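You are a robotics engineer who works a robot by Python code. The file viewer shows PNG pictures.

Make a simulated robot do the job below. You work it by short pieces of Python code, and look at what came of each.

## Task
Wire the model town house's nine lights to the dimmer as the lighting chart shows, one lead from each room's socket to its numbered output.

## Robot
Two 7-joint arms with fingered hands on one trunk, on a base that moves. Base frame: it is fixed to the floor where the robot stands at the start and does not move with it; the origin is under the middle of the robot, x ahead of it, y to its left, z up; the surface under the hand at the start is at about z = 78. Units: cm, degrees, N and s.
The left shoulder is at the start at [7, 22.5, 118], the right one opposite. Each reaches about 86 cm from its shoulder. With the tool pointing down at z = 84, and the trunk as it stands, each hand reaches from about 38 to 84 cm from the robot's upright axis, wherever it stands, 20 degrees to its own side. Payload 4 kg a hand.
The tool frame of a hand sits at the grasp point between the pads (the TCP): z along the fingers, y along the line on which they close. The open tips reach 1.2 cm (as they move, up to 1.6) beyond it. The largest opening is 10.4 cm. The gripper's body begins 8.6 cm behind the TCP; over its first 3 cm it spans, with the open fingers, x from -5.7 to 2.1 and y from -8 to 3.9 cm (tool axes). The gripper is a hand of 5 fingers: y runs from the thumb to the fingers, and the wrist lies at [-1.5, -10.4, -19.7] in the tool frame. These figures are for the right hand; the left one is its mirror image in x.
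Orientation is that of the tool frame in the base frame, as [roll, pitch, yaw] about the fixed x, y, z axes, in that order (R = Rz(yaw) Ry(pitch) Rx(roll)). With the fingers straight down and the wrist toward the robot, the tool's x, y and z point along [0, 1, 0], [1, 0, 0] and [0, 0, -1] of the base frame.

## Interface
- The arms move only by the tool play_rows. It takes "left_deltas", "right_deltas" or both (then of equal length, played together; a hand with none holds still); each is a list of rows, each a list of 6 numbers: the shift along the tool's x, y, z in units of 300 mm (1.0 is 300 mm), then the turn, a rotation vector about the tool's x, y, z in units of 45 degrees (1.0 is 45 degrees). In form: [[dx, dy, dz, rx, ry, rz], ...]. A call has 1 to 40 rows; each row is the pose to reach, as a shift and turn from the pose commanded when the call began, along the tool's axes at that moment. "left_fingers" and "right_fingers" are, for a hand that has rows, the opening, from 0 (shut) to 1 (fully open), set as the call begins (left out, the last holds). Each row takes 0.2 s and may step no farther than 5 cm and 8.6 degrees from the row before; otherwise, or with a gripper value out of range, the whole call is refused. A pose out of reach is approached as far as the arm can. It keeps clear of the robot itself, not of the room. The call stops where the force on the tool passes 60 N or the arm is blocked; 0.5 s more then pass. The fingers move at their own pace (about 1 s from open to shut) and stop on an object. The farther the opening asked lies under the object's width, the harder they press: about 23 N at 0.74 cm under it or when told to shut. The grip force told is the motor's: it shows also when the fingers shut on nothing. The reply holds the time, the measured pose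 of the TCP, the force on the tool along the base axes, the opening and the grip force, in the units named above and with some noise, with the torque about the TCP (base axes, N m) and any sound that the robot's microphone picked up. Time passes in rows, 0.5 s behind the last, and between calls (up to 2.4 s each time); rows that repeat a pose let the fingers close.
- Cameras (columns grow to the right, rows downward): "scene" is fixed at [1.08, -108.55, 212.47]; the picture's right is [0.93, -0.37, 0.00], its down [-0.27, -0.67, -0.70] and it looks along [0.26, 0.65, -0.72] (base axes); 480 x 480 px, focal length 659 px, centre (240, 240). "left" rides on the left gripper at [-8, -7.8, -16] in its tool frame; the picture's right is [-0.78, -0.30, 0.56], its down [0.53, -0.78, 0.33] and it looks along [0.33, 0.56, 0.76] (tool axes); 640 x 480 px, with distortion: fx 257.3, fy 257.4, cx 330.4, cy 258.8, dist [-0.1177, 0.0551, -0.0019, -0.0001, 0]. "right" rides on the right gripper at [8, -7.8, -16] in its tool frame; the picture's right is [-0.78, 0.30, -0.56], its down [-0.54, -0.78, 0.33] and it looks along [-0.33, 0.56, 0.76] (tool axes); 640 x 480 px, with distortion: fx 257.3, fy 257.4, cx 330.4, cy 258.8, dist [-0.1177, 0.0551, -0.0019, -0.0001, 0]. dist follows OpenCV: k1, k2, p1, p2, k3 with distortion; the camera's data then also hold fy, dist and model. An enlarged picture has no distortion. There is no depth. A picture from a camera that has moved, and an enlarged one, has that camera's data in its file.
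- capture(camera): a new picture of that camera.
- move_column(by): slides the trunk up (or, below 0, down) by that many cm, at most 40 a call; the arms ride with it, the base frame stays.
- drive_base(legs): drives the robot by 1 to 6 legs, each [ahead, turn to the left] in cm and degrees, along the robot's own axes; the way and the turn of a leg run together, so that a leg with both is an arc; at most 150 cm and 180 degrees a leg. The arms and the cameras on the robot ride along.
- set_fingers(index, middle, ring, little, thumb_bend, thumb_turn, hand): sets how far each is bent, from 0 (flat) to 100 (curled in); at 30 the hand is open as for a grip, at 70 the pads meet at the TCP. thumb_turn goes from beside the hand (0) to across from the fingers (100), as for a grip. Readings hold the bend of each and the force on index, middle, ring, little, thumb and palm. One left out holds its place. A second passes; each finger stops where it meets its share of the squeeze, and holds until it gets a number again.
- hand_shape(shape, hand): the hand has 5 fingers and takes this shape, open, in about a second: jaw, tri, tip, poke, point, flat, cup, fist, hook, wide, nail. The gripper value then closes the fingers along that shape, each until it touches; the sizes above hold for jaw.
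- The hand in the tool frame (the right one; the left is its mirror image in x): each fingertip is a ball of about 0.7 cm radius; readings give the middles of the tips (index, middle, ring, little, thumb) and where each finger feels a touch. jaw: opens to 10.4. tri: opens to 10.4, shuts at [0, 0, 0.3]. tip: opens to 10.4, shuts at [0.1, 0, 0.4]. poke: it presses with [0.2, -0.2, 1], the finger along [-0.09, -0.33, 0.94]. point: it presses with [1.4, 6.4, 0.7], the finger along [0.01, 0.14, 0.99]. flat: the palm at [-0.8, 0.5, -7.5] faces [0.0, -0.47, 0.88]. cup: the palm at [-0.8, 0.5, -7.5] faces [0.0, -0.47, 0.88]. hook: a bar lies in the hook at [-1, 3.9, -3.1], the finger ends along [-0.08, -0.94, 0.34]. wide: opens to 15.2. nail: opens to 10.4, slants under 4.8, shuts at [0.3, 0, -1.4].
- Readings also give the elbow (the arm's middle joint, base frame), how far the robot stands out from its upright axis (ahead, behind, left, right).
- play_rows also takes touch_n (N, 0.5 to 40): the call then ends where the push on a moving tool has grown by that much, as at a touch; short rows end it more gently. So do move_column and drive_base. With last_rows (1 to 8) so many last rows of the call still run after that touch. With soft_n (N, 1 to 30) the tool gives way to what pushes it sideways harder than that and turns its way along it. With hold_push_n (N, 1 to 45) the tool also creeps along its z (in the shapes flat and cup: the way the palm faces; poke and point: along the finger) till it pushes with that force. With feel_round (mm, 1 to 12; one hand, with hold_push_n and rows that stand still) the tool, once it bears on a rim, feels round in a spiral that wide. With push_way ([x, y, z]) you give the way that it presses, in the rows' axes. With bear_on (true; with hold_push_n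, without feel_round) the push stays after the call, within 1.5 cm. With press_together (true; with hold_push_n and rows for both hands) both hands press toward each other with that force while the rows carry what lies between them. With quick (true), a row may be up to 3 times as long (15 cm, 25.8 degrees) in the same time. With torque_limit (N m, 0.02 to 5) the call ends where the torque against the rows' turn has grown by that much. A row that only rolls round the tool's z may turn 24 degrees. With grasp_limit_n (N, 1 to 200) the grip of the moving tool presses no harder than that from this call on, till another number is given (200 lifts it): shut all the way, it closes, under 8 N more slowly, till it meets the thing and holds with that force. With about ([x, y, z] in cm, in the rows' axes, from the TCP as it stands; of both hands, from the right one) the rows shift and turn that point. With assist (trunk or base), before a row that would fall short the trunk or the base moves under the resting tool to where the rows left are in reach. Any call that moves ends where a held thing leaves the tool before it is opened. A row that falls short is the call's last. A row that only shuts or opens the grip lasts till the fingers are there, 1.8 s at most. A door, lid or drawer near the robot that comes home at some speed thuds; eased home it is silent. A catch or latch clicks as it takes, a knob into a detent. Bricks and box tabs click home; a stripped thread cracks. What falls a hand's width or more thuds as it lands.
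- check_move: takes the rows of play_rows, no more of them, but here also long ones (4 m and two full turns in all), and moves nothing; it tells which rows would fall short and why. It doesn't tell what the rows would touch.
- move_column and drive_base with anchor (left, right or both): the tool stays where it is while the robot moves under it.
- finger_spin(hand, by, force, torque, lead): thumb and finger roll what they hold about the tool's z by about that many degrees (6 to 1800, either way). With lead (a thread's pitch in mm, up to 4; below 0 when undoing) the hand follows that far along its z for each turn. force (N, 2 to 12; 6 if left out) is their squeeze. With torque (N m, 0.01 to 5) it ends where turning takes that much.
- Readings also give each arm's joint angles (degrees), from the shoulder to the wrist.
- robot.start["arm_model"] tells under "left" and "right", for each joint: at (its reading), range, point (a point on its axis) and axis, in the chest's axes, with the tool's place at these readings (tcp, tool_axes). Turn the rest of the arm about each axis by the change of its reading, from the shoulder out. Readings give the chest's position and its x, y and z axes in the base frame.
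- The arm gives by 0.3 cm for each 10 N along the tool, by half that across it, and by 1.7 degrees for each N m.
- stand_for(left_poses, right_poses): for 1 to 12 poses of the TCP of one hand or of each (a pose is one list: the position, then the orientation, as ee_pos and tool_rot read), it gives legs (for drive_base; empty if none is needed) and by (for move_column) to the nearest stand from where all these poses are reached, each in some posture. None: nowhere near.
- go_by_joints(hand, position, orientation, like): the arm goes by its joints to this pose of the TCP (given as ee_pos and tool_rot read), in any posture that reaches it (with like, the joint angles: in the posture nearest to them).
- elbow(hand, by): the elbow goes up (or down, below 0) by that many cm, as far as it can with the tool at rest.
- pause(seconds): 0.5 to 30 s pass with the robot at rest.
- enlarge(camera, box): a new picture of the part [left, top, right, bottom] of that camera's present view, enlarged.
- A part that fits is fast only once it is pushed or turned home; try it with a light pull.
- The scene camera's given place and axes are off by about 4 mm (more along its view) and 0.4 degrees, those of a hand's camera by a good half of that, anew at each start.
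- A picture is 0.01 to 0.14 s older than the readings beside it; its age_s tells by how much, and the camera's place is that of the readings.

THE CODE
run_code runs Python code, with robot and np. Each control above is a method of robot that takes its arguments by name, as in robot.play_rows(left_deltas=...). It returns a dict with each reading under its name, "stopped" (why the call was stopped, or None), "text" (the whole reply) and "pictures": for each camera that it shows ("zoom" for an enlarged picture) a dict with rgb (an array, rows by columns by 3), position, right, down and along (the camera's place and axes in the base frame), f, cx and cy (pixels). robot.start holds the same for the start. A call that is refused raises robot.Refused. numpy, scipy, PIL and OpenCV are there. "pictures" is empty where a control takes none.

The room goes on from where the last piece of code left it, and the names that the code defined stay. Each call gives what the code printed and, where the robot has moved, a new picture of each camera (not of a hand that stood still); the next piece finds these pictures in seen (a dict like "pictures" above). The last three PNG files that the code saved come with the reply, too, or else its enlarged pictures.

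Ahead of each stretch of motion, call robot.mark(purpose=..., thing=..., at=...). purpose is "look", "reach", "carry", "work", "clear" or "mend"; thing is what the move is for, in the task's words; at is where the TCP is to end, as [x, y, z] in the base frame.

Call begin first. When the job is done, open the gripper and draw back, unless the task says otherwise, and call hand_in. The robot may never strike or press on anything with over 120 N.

Request:
begin()

```text
The code runs in /workdir/runs/start0.
t: 0.0
left_ee_pos: [48.52, 15.65, 110.74]
left_tool_rot: [-180.0, 0.0, 90.0]
left_wrist_force: [0.6, 0.0, 1.2]
left_torque: [-0.03, 0.04, -0.03]
left_gripper_width: 10.35
left_gripper_force: 0.1
left_shape: jaw
left_bend: [30.0, 30.0, 30.0, 30.0, 30.0, 97.0]
left_finger forces: [0.0, 0.1, 0.1, 0.1, 0.0, 0.0]
left_fingertips: [[-0.65, 5.74, 0.38], [1.1, 5.82, 0.43], [2.81, 6.06, 0.01], [4.25, 5.71, -1.92], [-0.05, -5.99, 0.19]]
left_joint angles: [73.7, 37.2, -44.3, 123.3, 57.7, -115.2, 61.7]
left_elbow: [33.14, 41.48, 111.92]
right_ee_pos: [47.9, -17.53, 114.66]
right_tool_rot: [180.0, 0.0, 89.9]
right_wrist_force: [0.2, -0.2, 0.5]
right_torque: [0.0, -0.02, 0.02]
right_gripper_width: 10.35
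right_gripper_force: 0.0
right_shape: jaw
right_bend: [30.0, 30.0, 30.0, 30.0, 30.0, 97.0]
right_finger forces: [0.0, 0.0, 0.0, 0.0, 0.0, 0.0]
right_fingertips: [[0.59, 5.81, 0.32], [-1.12, 5.84, 0.4], [-2.79, 5.92, 0.06], [-4.27, 5.74, -1.9], [-0.08, -5.88, 0.2]]
right_joint angles: [95.2, 48.4, -62.3, 121.6, 73.7, -102.9, 66.4]
right_elbow: [30.12, -45.8, 121.15]
trunk travel left (down, up): [-67.5, 26.5]
robot x, y, heading: [0.26, -0.06, -0.1]
stands out: [56.1, 27.0, 49.2, 53.4]
chest position: [-0.0, -0.13, 118.03]
chest axes: [[1.0, 0.0, -0.0002], [0.0, 1.0, 0.0], [0.0002, 0.0, 1.0]]
at 0 s; pictures: scene, right, left
```

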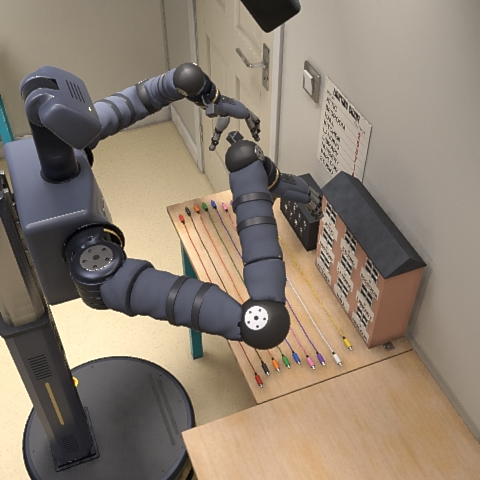

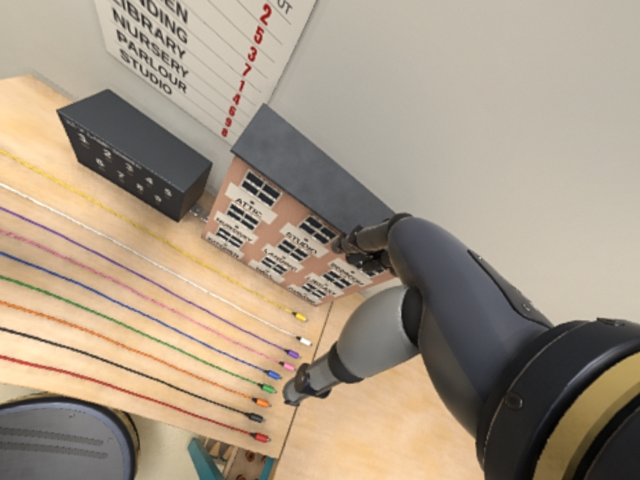

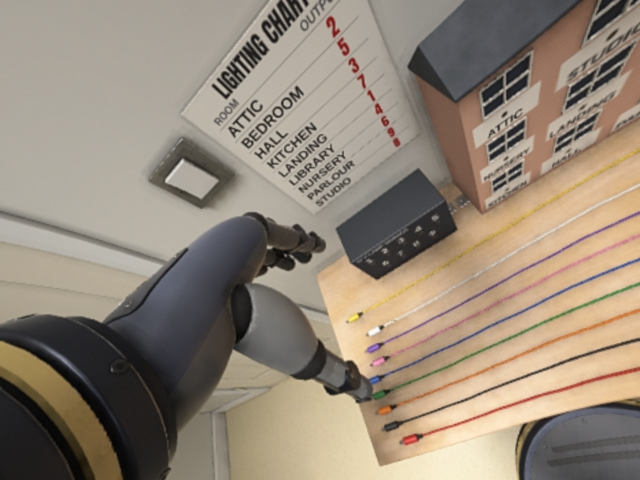

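```python
import numpy as np, cv2
from PIL import Image
print(robot.start.keys())
for k,v in robot.start['pictures'].items():
    print(k, {a:(b if a!='rgb' else b.shape) for a,b in v.items()})
print(robot.start['arm_model'])
a=robot.enlarge(camera='left',box=[180,0,440,220])
b=robot.enlarge(camera='left',box=[320,150,480,290])
c=robot.enlarge(camera='right',box=[190,150,400,320])
```

```text
dict_keys(['stopped', 'text', 't', 'left_ee_pos', 'left_tool_rot', 'left_wrist_force', 'left_torque', 'left_gripper_width', 'left_gripper_force', 'left_shape', 'left_bend', 'left_finger forces', 'left_fingertips', 'left_joint angles', 'left_elbow', 'right_ee_pos', 'right_tool_rot', 'right_wrist_force', 'right_torque', 'right_gripper_width', 'right_gripper_force', 'right_shape', 'right_bend', 'right_finger forces', 'right_fingertips', 'right_joint angles', 'right_elbow', 'trunk travel left (down, up)', 'robot x, y, heading', 'stands out', 'chest position', 'chest axes', 'pictures', 'arm_model'])
scene {'position': array([   1.08, -108.55,  212.47]), 'right': array([ 0.9278, -0.3731,  0.    ]), 'down': array([-0.2681, -0.6668, -0.6954]), 'along': array([ 0.2594,  0.6452, -0.7186]), 'f': 659.4, 'cx': 240.0, 'cy': 240.0, 'age_s': 0.109, 'rgb': (480, 480, 3)}
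right {'position': array([ 39.96,  -9.5 , 130.78]), 'right': array([ 0.295 , -0.776 ,  0.5575]), 'down': array([-0.7779, -0.5339, -0.3314]), 'along': array([ 0.5549, -0.3359, -0.7611]), 'f': 257.3, 'cx': 330.4, 'cy': 258.8, 'fy': 257.4, 'dist': array([-1.177e-01,  5.510e-02, -1.900e-03, -1.000e-04,  0.000e+00]), 'model': 'radial', 'age_s': 0.024, 'rgb': (480, 640, 3)}
left {'position': array([ 40.7 ,   7.62, 126.73]), 'right': array([-0.295 , -0.7769, -0.5561]), 'down': array([-0.7767,  0.534 , -0.334 ]), 'along': array([ 0.5565,  0.3334, -0.761 ]), 'f': 257.3, 'cx': 330.4, 'cy': 258.8, 'fy': 257.4, 'dist': array([-1.177e-01,  5.510e-02, -1.900e-03, -1.000e-04,  0.000e+00]), 'model': 'radial', 'age_s': 0.022, 'rgb': (480, 640, 3)}
{'left': {'at': [73.74, 37.25, -44.26, 123.29, 57.68, -115.17, 61.67], 'range': [[-66.0, 170.0], [-23.0, 147.0], [-147.0, 147.0], [2.0, 144.0], [-164.0, 164.0], [-115.0, 115.0], [-172.0, 172.0]], 'point': [[6.98, 15.5, 0.01], [6.98, 22.5, 0.01], [14.54, 28.49, -2.2], [33.41, 41.36, -6.2], [36.22, 33.86, -0.02], [38.05, 17.07, 12.59], [41.36, 17.07, 8.2]], 'axis': [[0.0, -1.0, 0.0], [0.2798, 0.0, 0.9601], [-0.7642, -0.6053, 0.2227], [0.2209, -0.5701, -0.7914], [-0.087, 0.7966, -0.5982], [-0.7028, -0.4746, -0.5298], [-0.602, 0.0, 0.7985]], 'slides': [False, False, False, False, False, False, False], 'tcp': [48.5, 15.57, -7.13], 'tool_axes': [[-0.0001, 1.0, 0.0], [1.0, 0.0001, 0.0002], [0.0002, 0.0, -1.0]]}, 'right': {'at': [95.22, 48.39, -62.3, 121.65, 73.71, -102.94, 66.39], 'range': [[-66.0, 170.0], [-23.0, 147.0], [-147.0, 147.0], [2.0, 144.0], [-164.0, 164.0], [-115.0, 115.0], [-172.0, 172.0]], 'point': [[6.98, -15.5, 0.01], [6.98, -22.5, 0.01], [13.52, -29.9, 0.61], [30.03, -46.0, 3.05], [33.57, -37.8, 7.81], [37.33, -18.98, 16.53], [40.64,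 -18.98, 12.14]], 'axis': [[0.0, -1.0, 0.0], [0.0912, 0.0, -0.9958], [0.6613, -0.7477, 0.0606], [-0.4268, -0.3087, 0.85], [0.1782, 0.8928, 0.4137], [0.7313, -0.4014, 0.5515], [0.6018, -0.0008, -0.7986]], 'slides': [False, False, False, False, False, False, False], 'tcp': [47.78, -17.49, -3.2], 'tool_axes': [[0.0012, 1.0, -0.0001], [1.0, -0.0012, 0.0], [0.0, -0.0001, -1.0]]}}
at 0 s; pictures: 002_zoom.png, 003_zoom.png, 004_zoom.png
```

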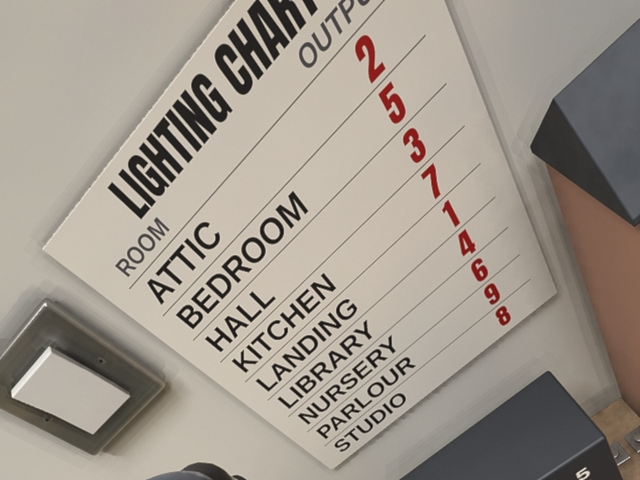

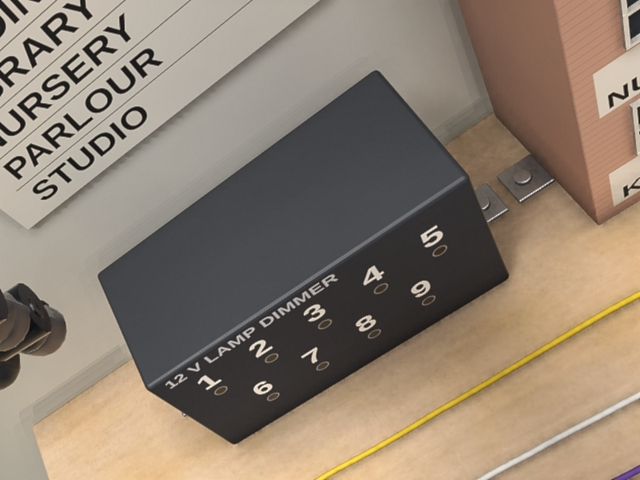

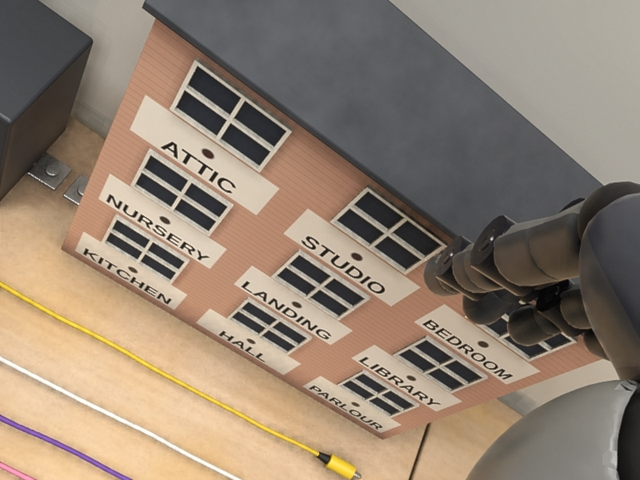

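```python
Z={}
Z['l_plugs']=robot.enlarge(camera='left',box=[320,300,480,460])
Z['r_plugs']=robot.enlarge(camera='right',box=[220,300,360,460])
Z['s_plugs']=robot.enlarge(camera='scene',box=[240,300,380,410])
for k,v in Z.items():
    print(k,{a:(b if a!='rgb' else b.shape) for a,b in v['pictures']['zoom'].items()})
```

```text
l_plugs {'position': array([ 40.7 ,   7.62, 126.73]), 'right': array([-0.295 , -0.7769, -0.5561]), 'down': array([-0.7767,  0.534 , -0.334 ]), 'along': array([ 0.5565,  0.3334, -0.761 ]), 'f': 707.7, 'cx': 114.8, 'cy': -114.0, 'age_s': 0.022, 'rgb': (480, 640, 3)}
r_plugs {'position': array([ 39.96,  -9.5 , 130.78]), 'right': array([ 0.295 , -0.776 ,  0.5575]), 'down': array([-0.7779, -0.5339, -0.3314]), 'along': array([ 0.5549, -0.3359, -0.7611]), 'f': 709.4, 'cx': 439.3, 'cy': -114.3, 'age_s': 0.024, 'rgb': (480, 640, 3)}
s_plugs {'position': array([   1.08, -108.55,  212.47]), 'right': array([ 0.9278, -0.3731,  0.    ]), 'down': array([-0.2681, -0.6668, -0.6954]), 'along': array([ 0.2594,  0.6452, -0.7186]), 'f': 2260.8, 'cx': 0.0, 'cy': -154.3, 'age_s': 0.109, 'rgb': (480, 480, 3)}
at 0 s; pictures: 005_zoom.png, 006_zoom.png, 007_zoom.png
```

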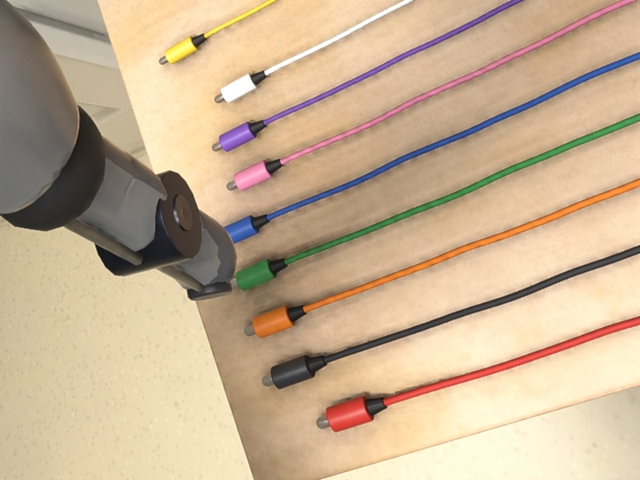

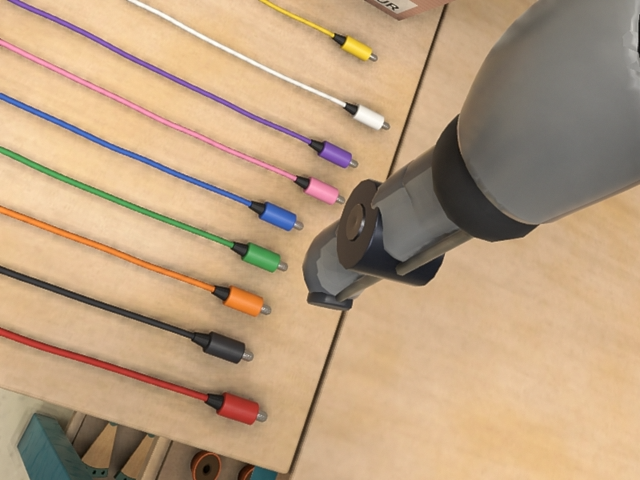

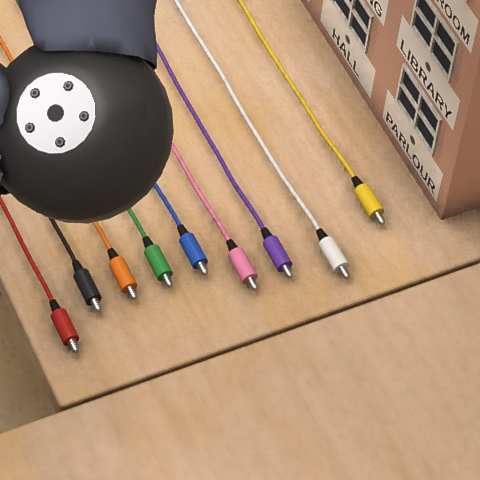

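```python
Z['s_house']=robot.enlarge(camera='scene',box=[290,170,450,370])
Z['s_dim']=robot.enlarge(camera='scene',box=[260,160,340,260])
Z['s_lplugs']=robot.enlarge(camera='scene',box=[160,180,260,255])
```

```text
at 0 s; pictures: 008_zoom.png, 009_zoom.png, 010_zoom.png
```

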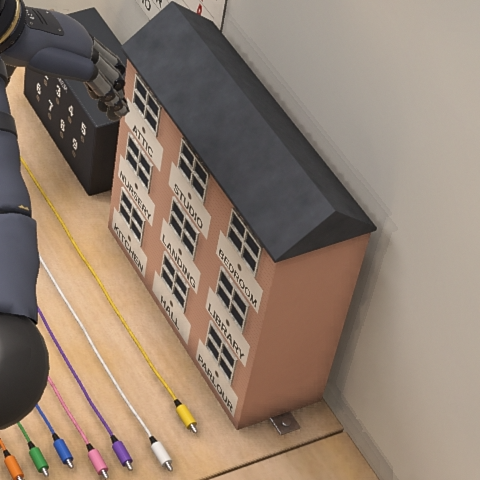

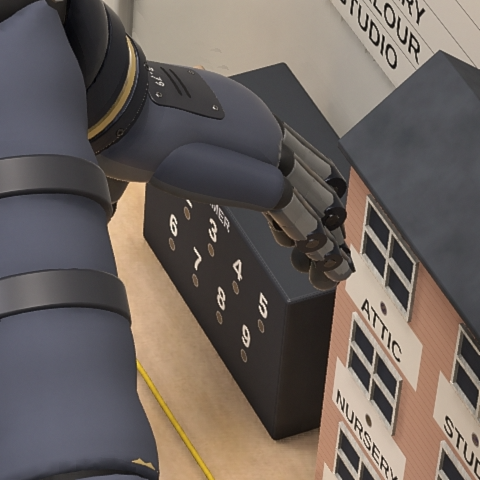

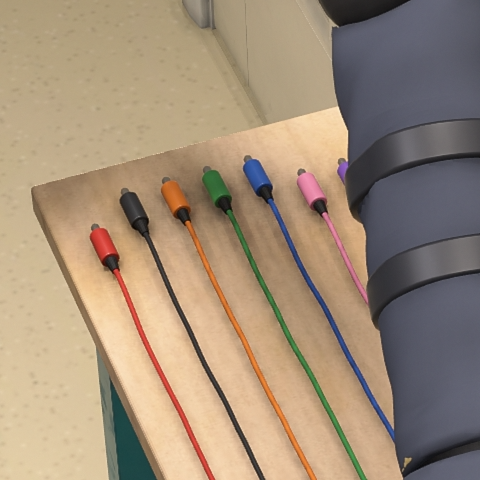

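```python
from scipy.spatial.transform import Rotation as Rot
from scipy.optimize import least_squares
def ray(p,u,v):
    if 'dist' in p and p.get('dist') is not None:
        K=np.array([[p['f'],0,p['cx']],[0,p['fy'],p['cy']],[0,0,1]])
        xy=cv2.undistortPointsIter(np.array([[[u,v]]],float),K,np.array(p['dist']),None,None,(3,100,1e-9))[0,0]
    else:
        xy=np.array([(u-p['cx'])/p['f'],(v-p['cy'])/p.get('fy',p['f'])])
    d=xy[0]*np.array(p['right'])+xy[1]*np.array(p['down'])+np.array(p['along'])
    return np.array(p['position'],float),d/np.linalg.norm(d)
def proj(p,X):
    X=np.array(X,float)-p['position']
    c=np.array([X@p['right'],X@p['down'],X@p['along']]).T
    x=c[...,0]/c[...,2];y=c[...,1]/c[...,2]
    if p.get('dist') is not None:
        k1,k2,p1,p2,k3=p['dist'];r2=x*x+y*y
        s=1+k1*r2+k2*r2*r2+k3*r2**3
        x,y=x*s+2*p1*x*y+p2*(r2+2*x*x), y*s+p1*(r2+2*y*y)+2*p2*x*y
    return np.stack([p['f']*x+p['cx'],p.get('fy',p['f'])*y+p['cy']],-1)
def tri(rs):
    A=np.zeros((3,3));b=np.zeros(3)
    for o,d in rs:
        M=np.eye(3)-np.outer(d,d);A+=M;b+=M@o
    X=np.linalg.solve(A,b)
    return X,[round(float(np.linalg.norm(np.cross(X-o,d))),2) for o,d in rs]
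def onplane(p,u,v,axis,val):
    o,d=ray(p,u,v);return o+d*(val-o[axis])/d[axis]
def zoom(cam,box):
    return robot.enlarge(camera=cam,box=[int(round(b)) for b in box])['pictures']['zoom']
P={k:v['pictures']['zoom'] for k,v in Z.items()}
P['l_dim']=b['pictures']['zoom'];P['r_house']=c['pictures']['zoom']
P['r_dim']=zoom('right',[50,100,200,230])
P['l_house']=zoom('left',[460,0,640,220])
P['l_dim2']=zoom('left',[350,205,455,285])
```

```text
at 0 s; pictures: 011_zoom.png, 012_zoom.png, 013_zoom.png
```

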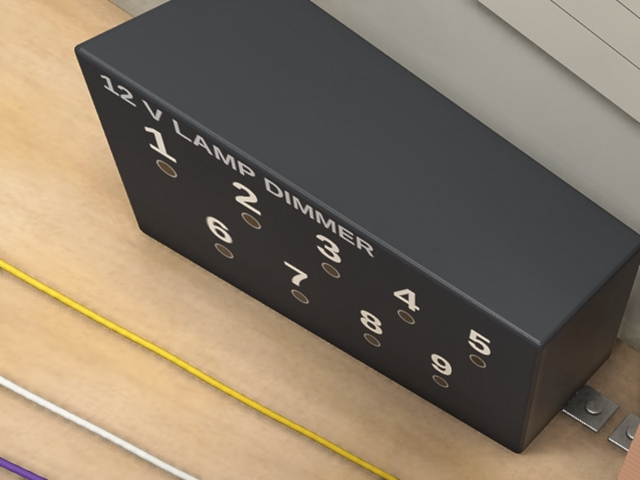

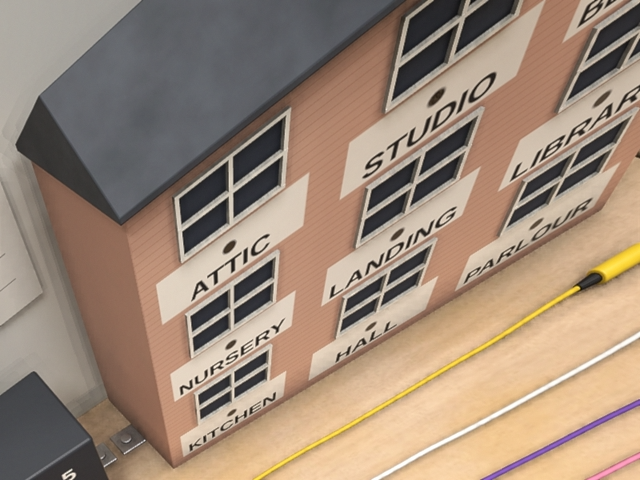

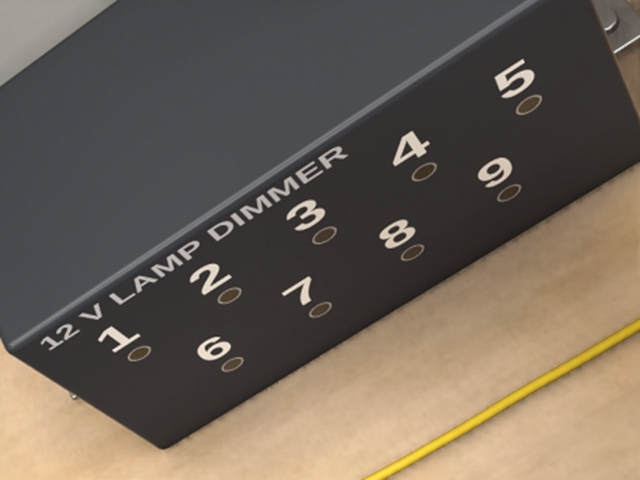

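```python
np.set_printoptions(precision=2,suppress=True,linewidth=150)
obs={
'd1':{'r_dim':(166.5,169),'l_dim2':(139,353)},
'd2':{'r_dim':(251,221),'l_dim2':(229.5,296)},
'd3':{'r_dim':(331,270.5),'l_dim2':(324,235),'s_dim':(211,250)},
'd4':{'r_dim':(406,316.5),'l_dim2':(424.5,171),'s_dim':(235.5,287)},
'd5':{'r_dim':(477,360.5),'l_dim2':(529,104),'s_dim':(261.5,326)},
'd6':{'r_dim':(224,252),'l_dim2':(231.5,364),'s_dim':(172,244)},
'd7':{'r_dim':(300,297),'l_dim2':(320,309.5),'s_dim':(195,280)},
'd8':{'r_dim':(372.5,340.5),'l_dim2':(412.5,252),'s_dim':(219,317)},
'd9':{'r_dim':(441,381.5),'l_dim2':(509,192.5),'s_dim':(244,355)},
'ATTIC':{'r_house':(208,153.5),'l_house':(230,247),'s_house':(143.5,130)},
'NURSERY':{'r_house':(165,219),'l_house':(231,344),'s_house':(137,186)},
'KITCHEN':{'r_house':(133,269),'l_house':(232,412.5)},
'STUDIO':{'r_house':(357,257),'l_house':(436,97),'s_house':(189,196)},
'LANDING':{'r_house':(296,305),'l_house':(397,235.5),'s_house':(180,252)},
'HALL':{'r_house':(250,341),'l_house':(371,326),'s_house':(172.5,304)},
'BEDROOM':{'r_house':(483,344),'s_house':(239,268)},
'LIBRARY':{'r_house':(409,378.5),'l_house':(601,99),'s_house':(227,323)},
'PARLOUR':{'r_house':(353,404),'l_house':(537,222.5),'s_house':(216,374)},
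'dim_br':{'r_dim':(521,452),'l_dim':(509,277),'s_dim':(275,439)},
'dim_tr':{'r_dim':(540,343),'l_dim':(468,176),'s_dim':(285,302)},
'dim_bl':{'r_dim':(141,231),'l_dim':(235,443)},
'dim_tl':{'r_dim':(77,48),'l_dim':(149,388)},
'house_bl':{'r_house':(62,249),'l_house':(174,467)},
'house_br':{'r_house':(384,438),'s_house':(238,429)},
'eave_l':{'r_house':(143,8),'l_house':(121,223),'s_house':(122,49)},
}
S={}
for k,o in obs.items():
    X,e=tri([ray(P[n],*uv) for n,uv in o.items()])
    hs=[n for n in o if n[0]!='s']
    X2=tri([ray(P[n],*o[n]) for n in hs])[0] if len(hs)>1 else None
    S[k]=X;print(k,X,e,X2)
cols=['yellow','white','purple','pink','blue','green','orange','black','red']
Rp={'yellow':((357,48),(369,198)),'white':((370,117),(333,253)),'purple':((336,154),(277,251)),'pink':((322,190),(242,264)),'blue':((279,216),(192,248)),'green':((262,258),(158,261)),'orange':((244,302),(122,272)),'black':((225,348),(86,284)),'red':((238,408),(64,325))}
for k,(r,s) in Rp.items():
    print(k,*tri([ray(P['r_plugs'],*r),ray(P['s_plugs'],*s)]), onplane(P['r_plugs'],*r,2,78.8))
Lp={'yellow':((180,50),None),'white':((237,88),None),'purple':((236,137),None),'pink':((252,177),(311,186)),'blue':((240,230),(257,174)),'green':((254,275),(216,185)),'orange':((271,322),(175,196)),'black':((290,372),(133,207)),'red':((348,414),(104,243))}
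for k,(r,s) in Lp.items():
    print(k,tri([ray(P['l_plugs'],*r),ray(P['s_lplugs'],*s)]) if s else None, onplane(P['l_plugs'],*r,2,78.8))
```

```text
d1 [64.54 18.08 84.56] [0.2, 0.2] [64.54 18.08 84.56]
d2 [64.57 14.64 84.52] [0.19, 0.19] [64.57 14.64 84.52]
d3 [65.26 11.36 83.79] [0.49, 0.1, 0.49] [64.6  11.18 84.49]
d4 [65.16  7.8  84.  ] [0.47, 0.09, 0.49] [64.53  7.69 84.63]
d5 [65.14  4.3  84.05] [0.48, 0.09, 0.48] [64.52  4.24 84.67]
d6 [65.31 16.66 79.58] [0.55, 0.09, 0.58] [64.59 16.38 80.36]
d7 [65.21 13.08 79.78] [0.51, 0.09, 0.55] [64.57 12.89 80.44]
d8 [65.13  9.52 79.94] [0.5, 0.07, 0.53] [64.59  9.41 80.44]
d9 [65.1   6.01 80.03] [0.49, 0.07, 0.53] [64.6   5.96 80.42]
ATTIC [64.97 -8.75 97.56] [0.34, 0.09, 0.28] [64.64 -8.68 97.76]
NURSERY [65.   -8.74 89.05] [0.41, 0.07, 0.39] [64.58 -8.66 89.36]
KITCHEN [64.56 -8.68 80.8 ] [0.21, 0.21] [64.56 -8.68 80.8 ]
STUDIO [ 64.81 -18.92  97.75] [0.36, 0.13, 0.22] [ 64.72 -18.94  97.69]
LANDING [ 64.79 -18.89  89.19] [0.42, 0.07, 0.36] [ 64.59 -18.86  89.18]
HALL [ 64.84 -18.9   80.71] [0.52, 0.06, 0.46] [ 64.44 -18.75  80.99]
BEDROOM [ 64.63 -29.05  97.85] [0.26, 0.26] None
LIBRARY [ 64.66 -28.94  89.37] [0.48, 0.18, 0.29] [ 64.42 -28.82  89.47]
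PARLOUR [ 64.63 -28.9   80.99] [0.51, 0.18, 0.34] [ 64.2  -28.57  81.47]
dim_br [65.21  1.58 77.16] [0.42, 0.11, 0.52] [64.86  1.58 77.29]
dim_tr [65.16  1.65 88.53] [0.34, 0.1, 0.28] [64.66  1.64 89.08]
dim_bl [64.53 20.47 77.72] [0.23, 0.23] [64.53 20.47 77.72]
dim_tl [64.65 20.54 88.96] [0.14, 0.14] [64.65 20.54 88.96]
house_bl [64.64 -3.72 77.48] [0.27, 0.27] [64.64 -3.72 77.48]
house_br [ 64.74 -33.99  77.87] [0.41, 0.41] None
eave_l [ 64.66  -3.17 104.33] [0.38, 0.19, 0.23] [ 64.1   -3.1  104.74]
yellow [ 60.28 -30.88  78.64] [0.48, 0.48] [ 59.72 -30.72  78.8 ]
white [ 55.75 -34.08  78.73] [0.42, 0.42] [ 55.29 -33.93  78.8 ]
purple [ 52.13 -32.46  78.77] [0.46, 0.46] [ 51.66 -32.32  78.8 ]
pink [ 49.42 -32.46  78.72] [0.44, 0.44] [ 48.96 -32.3   78.8 ]
blue [ 46.68 -30.02  78.88] [0.45, 0.45] [ 46.25 -29.92  78.8 ]
green [ 43.98 -30.06  78.85] [0.51, 0.51] [ 43.49 -29.92  78.8 ]
orange [ 41.25 -30.01  78.99] [0.51, 0.51] [ 40.77 -29.91  78.8 ]
black [ 38.56 -29.97  79.03] [0.49, 0.49] [ 38.09 -29.89  78.8 ]
red [ 35.89 -32.35  78.94] [0.49, 0.49] [ 35.42 -32.23  78.8 ]
yellow None [59.52 28.39 78.8 ]
white None [54.99 25.32 78.8 ]
purple None [52.03 26.79 78.8 ]
pink (array([49.98, 26.87, 78.17]), [0.62, 0.62]) [49.27 26.79 78.8 ]
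blue (array([47.21, 28.91, 78.48]), [0.57, 0.57]) [46.65 28.99 78.8 ]
green (array([44.52, 29.07, 78.43]), [0.61, 0.61]) [43.95 29.18 78.8 ]
orange (array([41.81, 28.98, 78.6 ]), [0.62, 0.62]) [41.27 29.22 78.8 ]
black (array([39.08, 28.85, 78.79]), [0.59, 0.59]) [38.58 29.2  78.8 ]
red (array([36.38, 26.3 , 78.99]), [0.58, 0.58]) [35.87 26.73 78.8 ]
at 0 s; pictures: none, as the robot has not moved
```

```python
P['r_plug6']=zoom('right',[225,385,305,445])
P['l_plug6']=zoom('left',[370,400,450,460])
P['s_hands']=zoom('scene',[190,90,290,190])
for k in ['r_plug6','l_plug6']: print(P[k]['f'],P[k]['cx'],P[k]['cy'])
```

```text
1797.8 803.7 -908.8
1787.0 -267.4 -1018.7
at 0 s; pictures: 014_zoom.png, 015_zoom.png, 016_zoom.png
```

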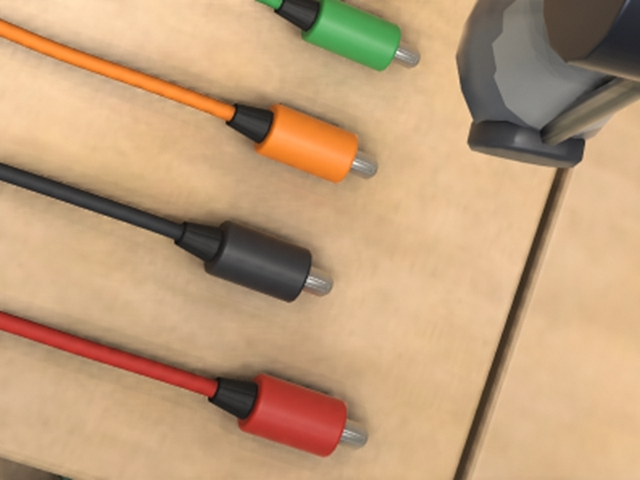

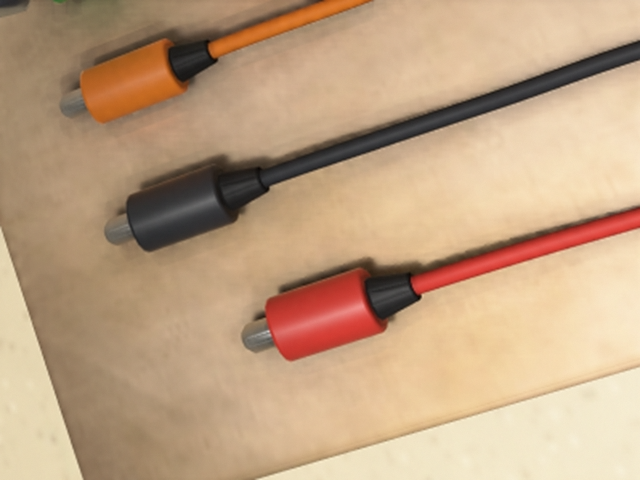

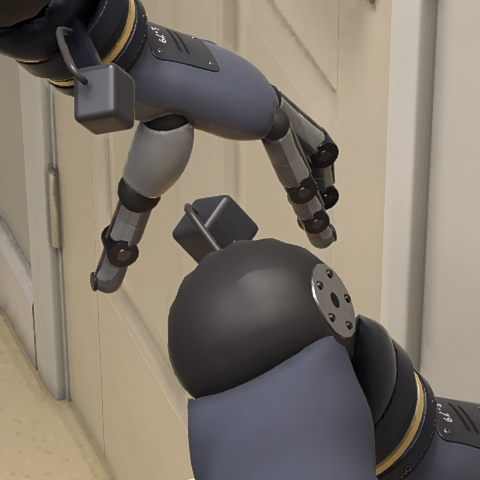

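```python
zc=78.55
for nm,pts in [('r_plug6',[(214,391),(250,403),(340,428),(367,438)]),('l_plug6',[(416,286),(375,300),(276,328),(243,339)]),('s_plugs',[(53,300),(57,309),(70,338),(75,351)])]:
    X=np.array([onplane(P[nm],*q,2,zc) for q in pts]);print(nm,X,np.linalg.norm(np.diff(X,axis=0),axis=1))
def width(p,a,b,Xc,ax):
    out=[]
    for q in (a,b):
        o,d=ray(p,*q);n=np.cross(d,ax);n/=np.linalg.norm(n);out.append((o-Xc)@n)
    return abs(out[0]-out[1])
Xc=onplane(P['r_plug6'],295,416,2,zc)
print(width(P['r_plug6'],(303,387),(286,444),Xc,np.array([0,1,0])), width(P['r_plug6'],(355,422),(348,445),Xc,np.array([0,1,0])))
Xc=onplane(P['l_plug6'],325,315,2,zc)
print(width(P['l_plug6'],(316,282),(336,346),Xc,np.array([0,1,0])), width(P['l_plug6'],(256,320),(265,349),Xc,np.array([0,1,0])))
P['s_plug6']=zoom('scene',[235,345,315,400])
P['s_plug6b']=zoom('scene',[300,320,380,380])
P['r_sock']=zoom('right',[215,185,285,240])
```

```text
r_plug6 [[ 35.36 -30.12  78.55]
 [ 35.35 -31.13  78.55]
 [ 35.44 -33.67  78.55]
 [ 35.42 -34.47  78.55]] [1.01 2.54 0.81]
l_plug6 [[35.82 24.48 78.55]
 [35.8  25.5  78.55]
 [35.87 27.99 78.55]
 [35.86 28.85 78.55]] [1.02 2.48 0.87]
s_plugs [[ 36.54 -30.15  78.55]
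 [ 36.52 -30.92  78.55]
 [ 36.44 -33.36  78.55]
 [ 36.36 -34.42  78.55]] [0.77 2.44 1.06]
1.16641120345606 0.4775116409943061
1.1748611226003318 0.5395823456632982
at 0 s; pictures: 017_zoom.png, 018_zoom.png, 019_zoom.png
```

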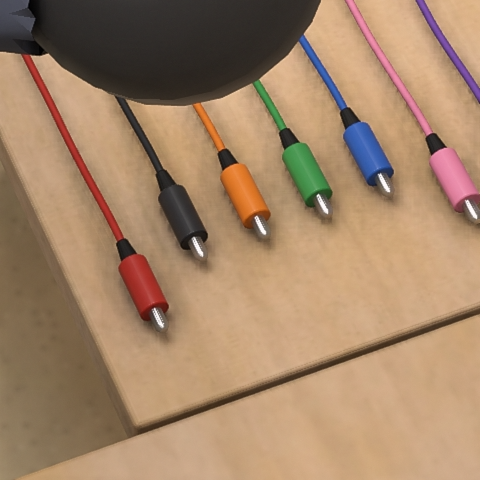

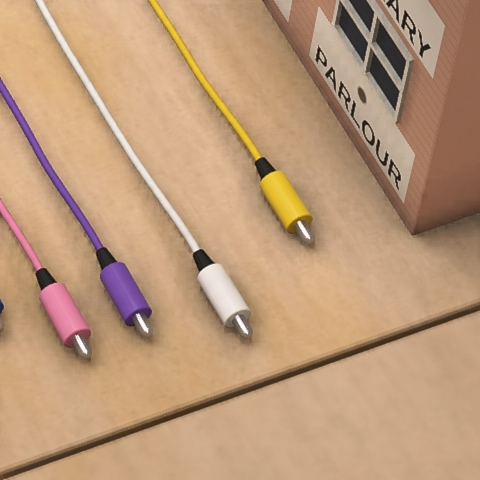

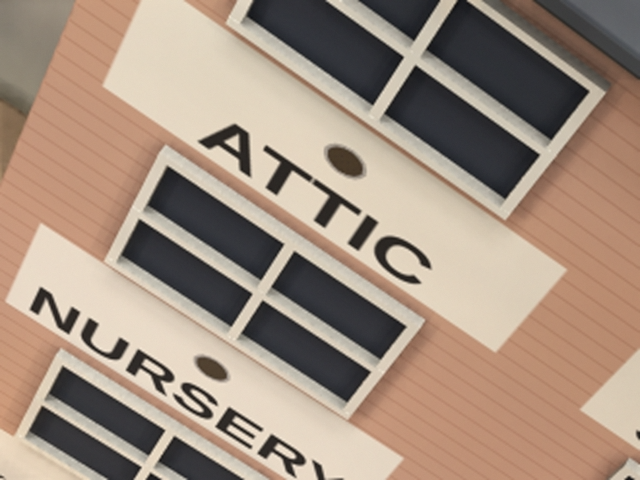

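```python
import pickle,os
socks=['d%d'%i for i in range(1,10)]+['ATTIC','STUDIO','BEDROOM','NURSERY','LANDING','LIBRARY','KITCHEN','HALL','PARLOUR']
S0={}
for i,y in enumerate([18.08,14.63,11.17,7.70,4.24]): S0['d%d'%(i+1)]=np.array([64.56,y,84.6])
for i,y in enumerate([16.36,12.9,9.43,5.97]): S0['d%d'%(i+6)]=np.array([64.56,y,80.4])
for r,z in enumerate([97.7,89.3,80.9]):
    for c_,y in enumerate([-8.68,-18.82,-28.9]): S0[socks[9+3*r+c_]]=np.array([64.56,y,z])
def zoom_at(cam,pic,X,w=100):
    u,v=proj(pic,X)
    W,H=(480,480) if cam=='scene' else (640,480)
    h=w*H/W
    l=min(max(u-w/2,0),W-w);t=min(max(v-h/2,0),H-h)
    return zoom(cam,[l,t,l+w,t+h])
V0={'left':[],'right':[],'scene':[]}
for cam in ['left','right','scene']:
    pic=robot.start['pictures'][cam]
    for s in socks:
        u,v=proj(pic,S0[s])
        if 5<u<pic['rgb'].shape[1]-5 and 5<v<475:
            V0[cam].append((s,zoom_at(cam,pic,S0[s],80)))
print({k:len(v) for k,v in V0.items()})
robot.mark(purpose='reach',thing='yellow lead',at=[60,-31,79])
r=robot.hand_shape(shape='tip',hand='right')
r=robot.hand_shape(shape='tip',hand='left')
print(r['text'])
P['s_hands2']=zoom('scene',[190,90,290,190])
P['s_hands3']=zoom('scene',[250,150,340,240])
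```

```text
{'left': 15, 'right': 18, 'scene': 18}
t: 1.8
left_ee_pos: [48.51, 15.65, 110.74]
left_tool_rot: [-180.0, 0.0, 90.0]
left_wrist_force: [0.9, 0.1, 0.1]
left_torque: [0.02, -0.02, 0.01]
left_gripper_width: 10.33
left_gripper_force: 0.0
left_shape: tip
left_bend: [31.0, 90.0, 92.0, 92.0, 30.0, 97.0]
left_finger forces: [0.0, 0.1, 0.1, 0.0, 0.1, 0.1]
left_fingertips: [[0.06, 5.72, 0.27], [0.95, -0.28, -4.29], [2.5, -0.84, -5.01], [3.67, -0.86, -5.53], [-0.05, -5.99, 0.19]]
left_joint angles: [73.7, 37.2, -44.3, 123.3, 57.7, -115.2, 61.7]
left_elbow: [33.14, 41.48, 111.92]
right_ee_pos: [47.89, -17.53, 114.67]
right_tool_rot: [180.0, 0.0, 89.9]
right_wrist_force: [0.2, -0.5, 0.4]
right_torque: [-0.01, 0.02, -0.01]
right_gripper_width: 10.4
right_gripper_force: 0.1
right_shape: tip
right_bend: [30.0, 93.0, 95.0, 96.0, 30.0, 97.0]
right_finger forces: [0.0, 0.1, 0.0, 0.0, 0.0, 0.0]
right_fingertips: [[0.02, 5.78, 0.12], [-0.9, -0.22, -4.62], [-2.54, -0.67, -5.54], [-3.67, -0.82, -6.1], [-0.01, -5.97, 0.15]]
right_joint angles: [95.2, 48.4, -62.3, 121.6, 73.7, -102.9, 66.4]
right_elbow: [30.12, -45.8, 121.15]
trunk travel left (down, up): [-67.5, 26.5]
robot x, y, heading: [0.26, -0.06, -0.1]
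stands out: [55.2, 27.0, 49.1, 53.4]
chest position: [-0.0, -0.13, 118.03]
chest axes: [[1.0, 0.0, -0.0001], [0.0, 1.0, 0.0], [0.0001, 0.0, 1.0]]
at 2 s; pictures: scene, 070_zoom.png, 073_zoom.png, 074_zoom.png
```

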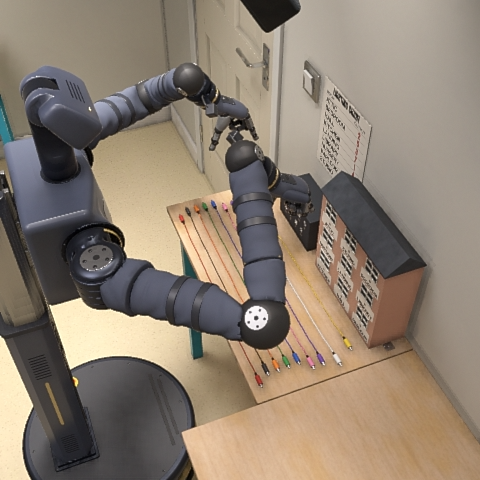

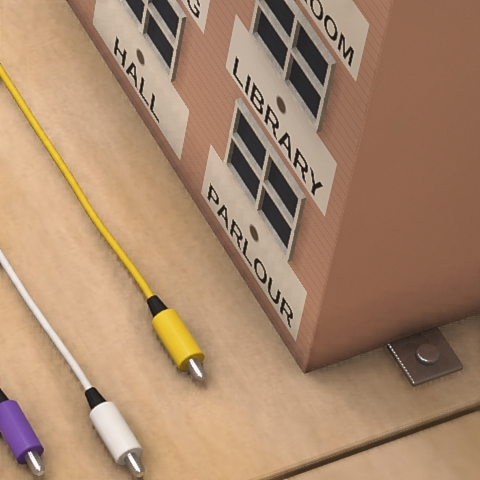

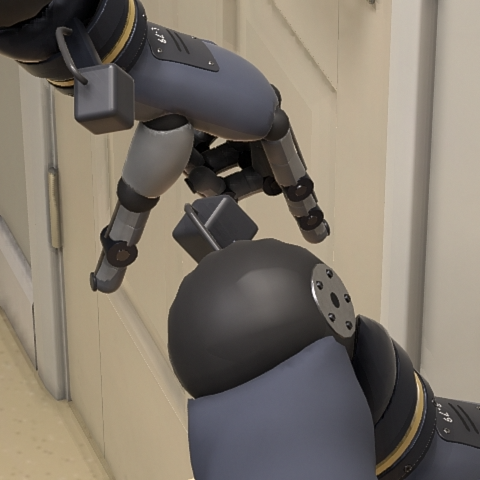

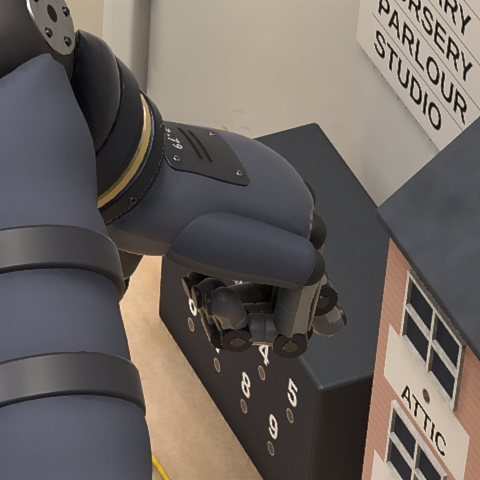

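```python
def Rof(rpy): return Rot.from_euler('xyz',rpy,degrees=True).as_matrix()
def rpyof(R): return Rot.from_matrix(R).as_euler('xyz',degrees=True)
last=r
def tool(h,rd=None):
    rd=rd or last
    return np.array(rd[h+'_ee_pos'],float),Rof(rd[h+'_tool_rot'])
def totool(h,X,rd=None):
    p,R=tool(h,rd);return (np.array(X)-p)@R
for nm,uv,xx in [('littlePIP',(291,343),-5.2),('littleDIP',(236,342),-4.8),('littleMCP',(310,265),-5.3),('indexTip',(332,320),0),('PIP2',(328,295),-2)]:
    X=onplane(P['s_hands3'],*uv,1,-17.53+xx);print(nm,totool('right',X))
for nm,uv,xx in [('idxMCP',(280,120),-1.5),('idxPIP',(305,189),-1.0),('idxDIP',(314,216),-0.7),('idxTip',(318,235),0),('midPIP',(272,185),0.8),('midDIP',(232,195),0.8),('thumbTip',(107,280),0),('thumbIP',(120,255),-0.6),('thumbMP',(138,195),0)]:
    X=onplane(P['s_hands2'],*uv,1,15.65+xx);print(nm,totool('left',X))
cl=robot.capture(camera='left')['pictures']['left'];cr=robot.capture(camera='right')['pictures']['right']
a=zoom('left',[160,170,440,420]);a=zoom('right',[220,170,500,420])
```

```text
littlePIP [-5.2   1.97 -4.29]
littleDIP [-4.8  -0.21 -4.77]
littleMCP [-5.3   2.4  -8.28]
indexTip [0.01 6.72 0.72]
PIP2 [-1.99  5.24 -2.91]
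idxMCP [-1.5   4.08 -7.85]
idxPIP [-1.    5.74 -2.77]
idxDIP [-0.7   6.41 -0.64]
idxTip [0.   6.97 1.25]
midPIP [ 0.8   4.63 -2.1 ]
midDIP [ 0.8   2.38 -2.08]
thumbTip [ 0.   -4.96  0.77]
thumbIP [-0.6  -4.41 -1.12]
thumbMP [ 0.   -3.11 -4.15]
at 2 s; pictures: 078_zoom.png, 079_zoom.png
```

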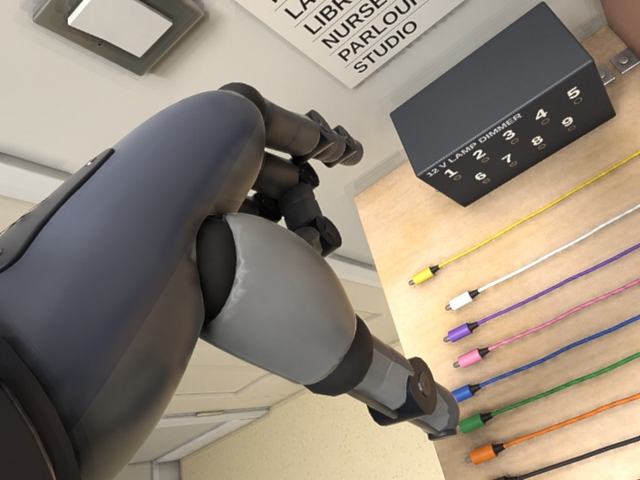

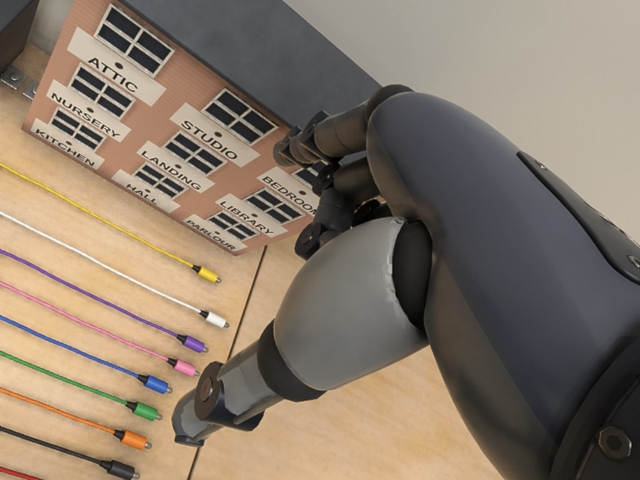

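```python
def rectify(p,C,e1,e2,half=1.2,res=60):
    n=int(2*half*res)+1
    g=np.linspace(-half,half,n)
    A,B=np.meshgrid(g,g)
    X=np.array(C)+A[...,None]*np.array(e1)+B[...,None]*np.array(e2)
    uv=proj(p,X.reshape(-1,3)).reshape(n,n,2).astype(np.float32)-0.5*0
    return cv2.remap(p['rgb'],uv[...,0],uv[...,1],cv2.INTER_CUBIC,borderValue=(0,255,0))
def montage(ims,ncol,fn,labels=None):
    h=max(i.shape[0] for i in ims);w=max(i.shape[1] for i in ims)
    nr=(len(ims)+ncol-1)//ncol
    M=np.zeros((nr*(h+2),ncol*(w+2),3),np.uint8)
    for k,i in enumerate(ims):
        i=np.ascontiguousarray(i)
        if labels: cv2.putText(i,labels[k],(2,12),0,0.4,(0,255,255),1)
        M[(k//ncol)*(h+2):(k//ncol)*(h+2)+i.shape[0],(k%ncol)*(w+2):(k%ncol)*(w+2)+i.shape[1]]=i
    Image.fromarray(M).save(fn)
EY=np.array([0,-1.,0]);EZ=np.array([0,0,-1.])
ims=[];lab=[]
for cam in V0:
    for s,p in V0[cam]:
        ims.append(rectify(p,S0[s],EY,EZ,1.4,45));lab.append(cam[0]+' '+s)
montage(ims,9,'m1.png',lab)
```

```text
at 2 s; pictures: m1.png
```

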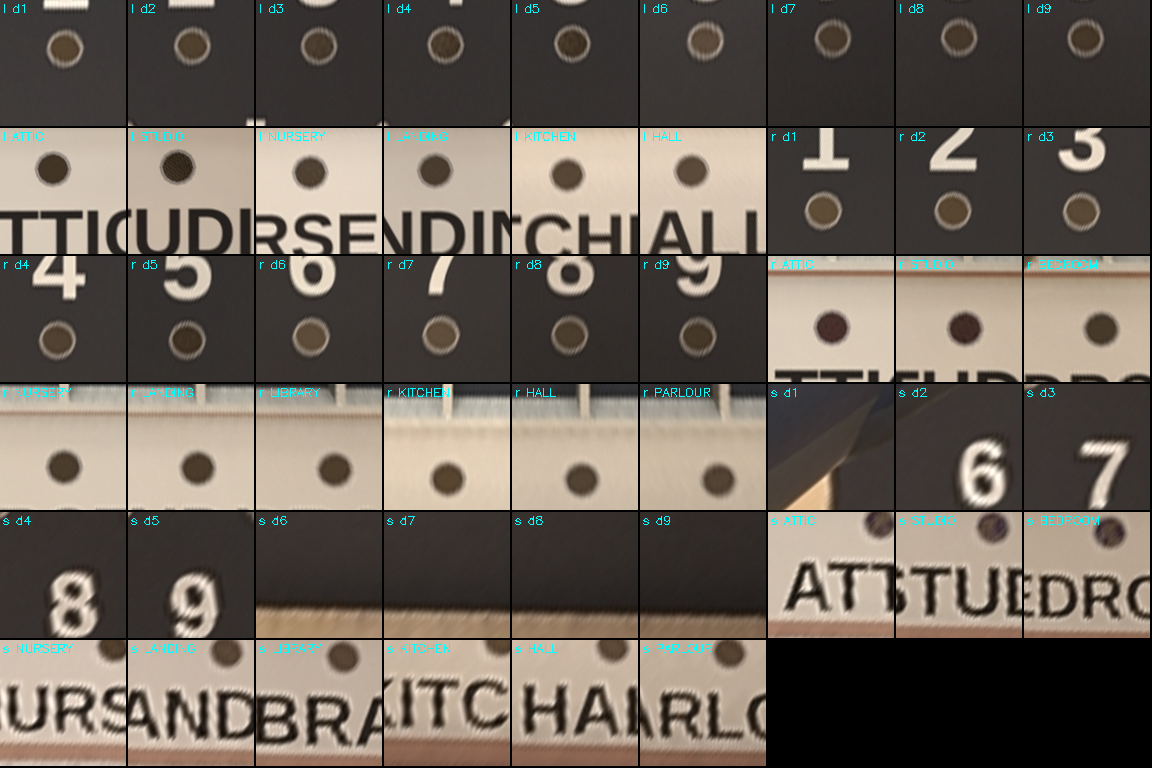

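```python
from scipy import ndimage as ndi
CAL={'left':np.zeros(6),'right':np.zeros(6),'scene':np.zeros(6)}
def cal(p,cam=None,c=None):
    c=CAL[cam or p['cam']] if c is None else c
    R=np.stack([p['right'],p['down'],p['along']],1)
    U,_,Vt=np.linalg.svd(R);R=U@Vt
    q=dict(p);q['position']=np.array(p['position'])+R@c[:3]
    R2=R@Rot.from_rotvec(np.radians(c[3:])).as_matrix()
    q['right'],q['down'],q['along']=R2.T
    return q
def zoom(cam,box):
    p=robot.enlarge(camera=cam,box=[int(round(b)) for b in box])['pictures']['zoom'];p['cam']=cam;return p
for cam in V0:
    for s,p in V0[cam]: p['cam']=cam
for k,p in P.items(): p['cam']={'l':'left','r':'right','s':'scene'}[k[0]]
def find_sock(p,C,s,half=1.0,res=50):
    """p calibrated picture; returns pixel of the socket centre and a score"""
    im=rectify(p,C,EY,EZ,half+0.6,res).astype(np.float32);g=im.mean(2)
    n=int(0.55*res);yy,xx=np.mgrid[-n:n+1,-n:n+1];rr=np.hypot(xx,yy)/res
    if s[0]=='d':
        T=0.45*(rr<0.33)+1.0*np.exp(-((rr-0.365)/0.035)**2)*(rr>=0.3)
    else:
        T=1/(1+np.exp(-(rr-0.36)/0.02))
    m=cv2.matchTemplate(g,T.astype(np.float32),cv2.TM_CCOEFF_NORMED)
    j,i=np.unravel_index(np.argmax(m),m.shape);sc=m[j,i]
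    if 0<i<m.shape[1]-1 and 0<j<m.shape[0]-1:
        di=0.5*(m[j,i-1]-m[j,i+1])/(m[j,i-1]-2*m[j,i]+m[j,i+1]);dj=0.5*(m[j-1,i]-m[j+1,i])/(m[j-1,i]-2*m[j,i]+m[j+1,i])
    else: di=dj=0;sc=0
    a=(i+di+n)/res-(half+0.6);b=(j+dj+n)/res-(half+0.6)
    X=np.array(C)+a*EY+b*EZ
    return proj(p,X),sc,X
OBS=[]  # (name, picture meta, uv)
def meta(p): return {k:v for k,v in p.items() if k!='rgb'}
for cam in ['left','right']:
    for s,p in V0[cam]:
        uv,sc,X=find_sock(p,S0[s],s)
        if sc>0.75: OBS.append((s,meta(p),uv))
        else: print('skip',cam,s,sc)
def bundle(verbose=True):
    names=sorted({o[0] for o in OBS})
    x0=np.concatenate([CAL[c] for c in ['left','right','scene']]+[S[n] for n in names])
    def res(x,split=False):
        C={c:x[6*i:6*i+6] for i,c in enumerate(['left','right','scene'])}
        Xs={n:x[18+3*i:21+3*i] for i,n in enumerate(names)}
        out=[];cache={}
        for n,p,uv in OBS:
            key=(p['cam'],tuple(p['position']),tuple(p['along']))
            if key not in cache: cache[key]=cal(p,c=C[p['cam']])
            q=dict(p);q.update({k:cache[key][k] for k in ('position','right','down','along')})
            d=np.linalg.norm(Xs[n]-q['position'])
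            e=(proj(q,Xs[n])-uv)/p['f']*((Xs[n]-q['position'])@q['along'])
            out.append(e if split else e/(0.02+0.0004*d))
        if split: return out
        for c in C:
            k=1.0 if c=='scene' else 0.6
            out.append(C[c][:3]/(0.4*k));out.append(C[c][3:]/(0.4*k))
        for grp in (socks[:9],socks[9:]):
            g=np.array([Xs[n] for n in grp if n in Xs])
            out.append((g[:,0]-g[:,0].mean())/0.02)
        for grp in (socks[:5],socks[5:9],socks[9:12],socks[12:15],socks[15:18]):
            g=np.array([Xs[n] for n in grp if n in Xs]);out.append((g[:,2]-g[:,2].mean())/0.02)
        for k in range(3):
            g=np.array([Xs[n] for n in socks[9+k::3] if n in Xs]);out.append((g[:,1]-g[:,1].mean())/0.03)
        return np.concatenate(out)
    sol=least_squares(res,x0,loss='soft_l1',f_scale=2.0)
    x=sol.x
    for i,c in enumerate(['left','right','scene']): CAL[c]=x[6*i:6*i+6]
    for i,n in enumerate(names): S[n]=x[18+3*i:21+3*i]
    e=np.array(res(x,True))
    cov=np.linalg.inv(sol.jac.T@sol.jac);sd=np.sqrt(np.diag(cov))
    if verbose:
        print('rms',np.sqrt((e**2).mean()),'n',len(e),'worst',[(OBS[i][0],OBS[i][1]['cam'],e[i].round(2).tolist()) for i in np.argsort(-np.abs(e).max(1))[:4]])
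        for i,c in enumerate(CAL): print(c,CAL[c],'sd',sd[6*i:6*i+6])
        for n in socks: print(n,S[n],end='; ')
        print('sd d7',sd[18+3*names.index('d7'):21+3*names.index('d7')])
    return e
for s in socks: S[s]=S0[s].copy()
# scene views: coarse offset first
for s,p in V0['scene']:
    if s in('d1','d2'): continue
    uv0=obs[s].get('s_dim') or obs[s].get('s_house')
    if uv0 is None: uv0=None;C=S0[s]+np.array([0,-1.2,1.4])
    else: C=onplane(P['s_dim' if s[0]=='d' else 's_house'],*uv0,0,64.56)
    uv,sc,X=find_sock(p,C,s,0.5)
    if sc>0.65: OBS.append((s,meta(p),uv))
    else: print('skip scene',s,sc)
e=bundle()
```

```text
skip right d5 0.67691547
rms 0.0050378437654517135 n 48 worst [('BEDROOM', 'scene', [0.01, 0.0]), ('d2', 'left', [0.01, 0.0]), ('d8', 'scene', [-0.01, 0.0]), ('LIBRARY', 'scene', [0.01, 0.01])]
left [ 0.2   0.   -0.13  0.03 -0.03  0.17] sd [0.2  0.19 0.19 0.16 0.12 0.11]
right [-0.13 -0.21  0.02  0.16  0.07  0.02] sd [0.18 0.19 0.18 0.13 0.14 0.07]
scene [ 0.02 -0.04 -0.07  0.1  -0.36 -0.21] sd [0.33 0.34 0.4  0.12 0.11 0.16]
d1 [64.12 17.71 85.5 ]; d2 [64.12 14.33 85.5 ]; d3 [64.12 10.94 85.5 ]; d4 [64.12  7.56 85.5 ]; d5 [64.12  4.16 85.5 ]; d6 [64.12 16.02 81.52]; d7 [64.12 12.63 81.52]; d8 [64.12  9.24 81.52]; d9 [64.12  5.86 81.52]; ATTIC [64.12 -8.49 98.45]; STUDIO [ 64.12 -18.46  98.46]; BEDROOM [ 64.11 -28.44  98.46]; NURSERY [64.12 -8.49 90.08]; LANDING [ 64.11 -18.47  90.08]; LIBRARY [ 64.11 -28.44  90.08]; KITCHEN [64.11 -8.49 81.72]; HALL [ 64.11 -18.47  81.72]; PARLOUR [ 64.11 -28.43  81.72]; sd d7 [0.25 0.25 0.38]
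at 2 s; pictures: none, as the robot has not moved
```

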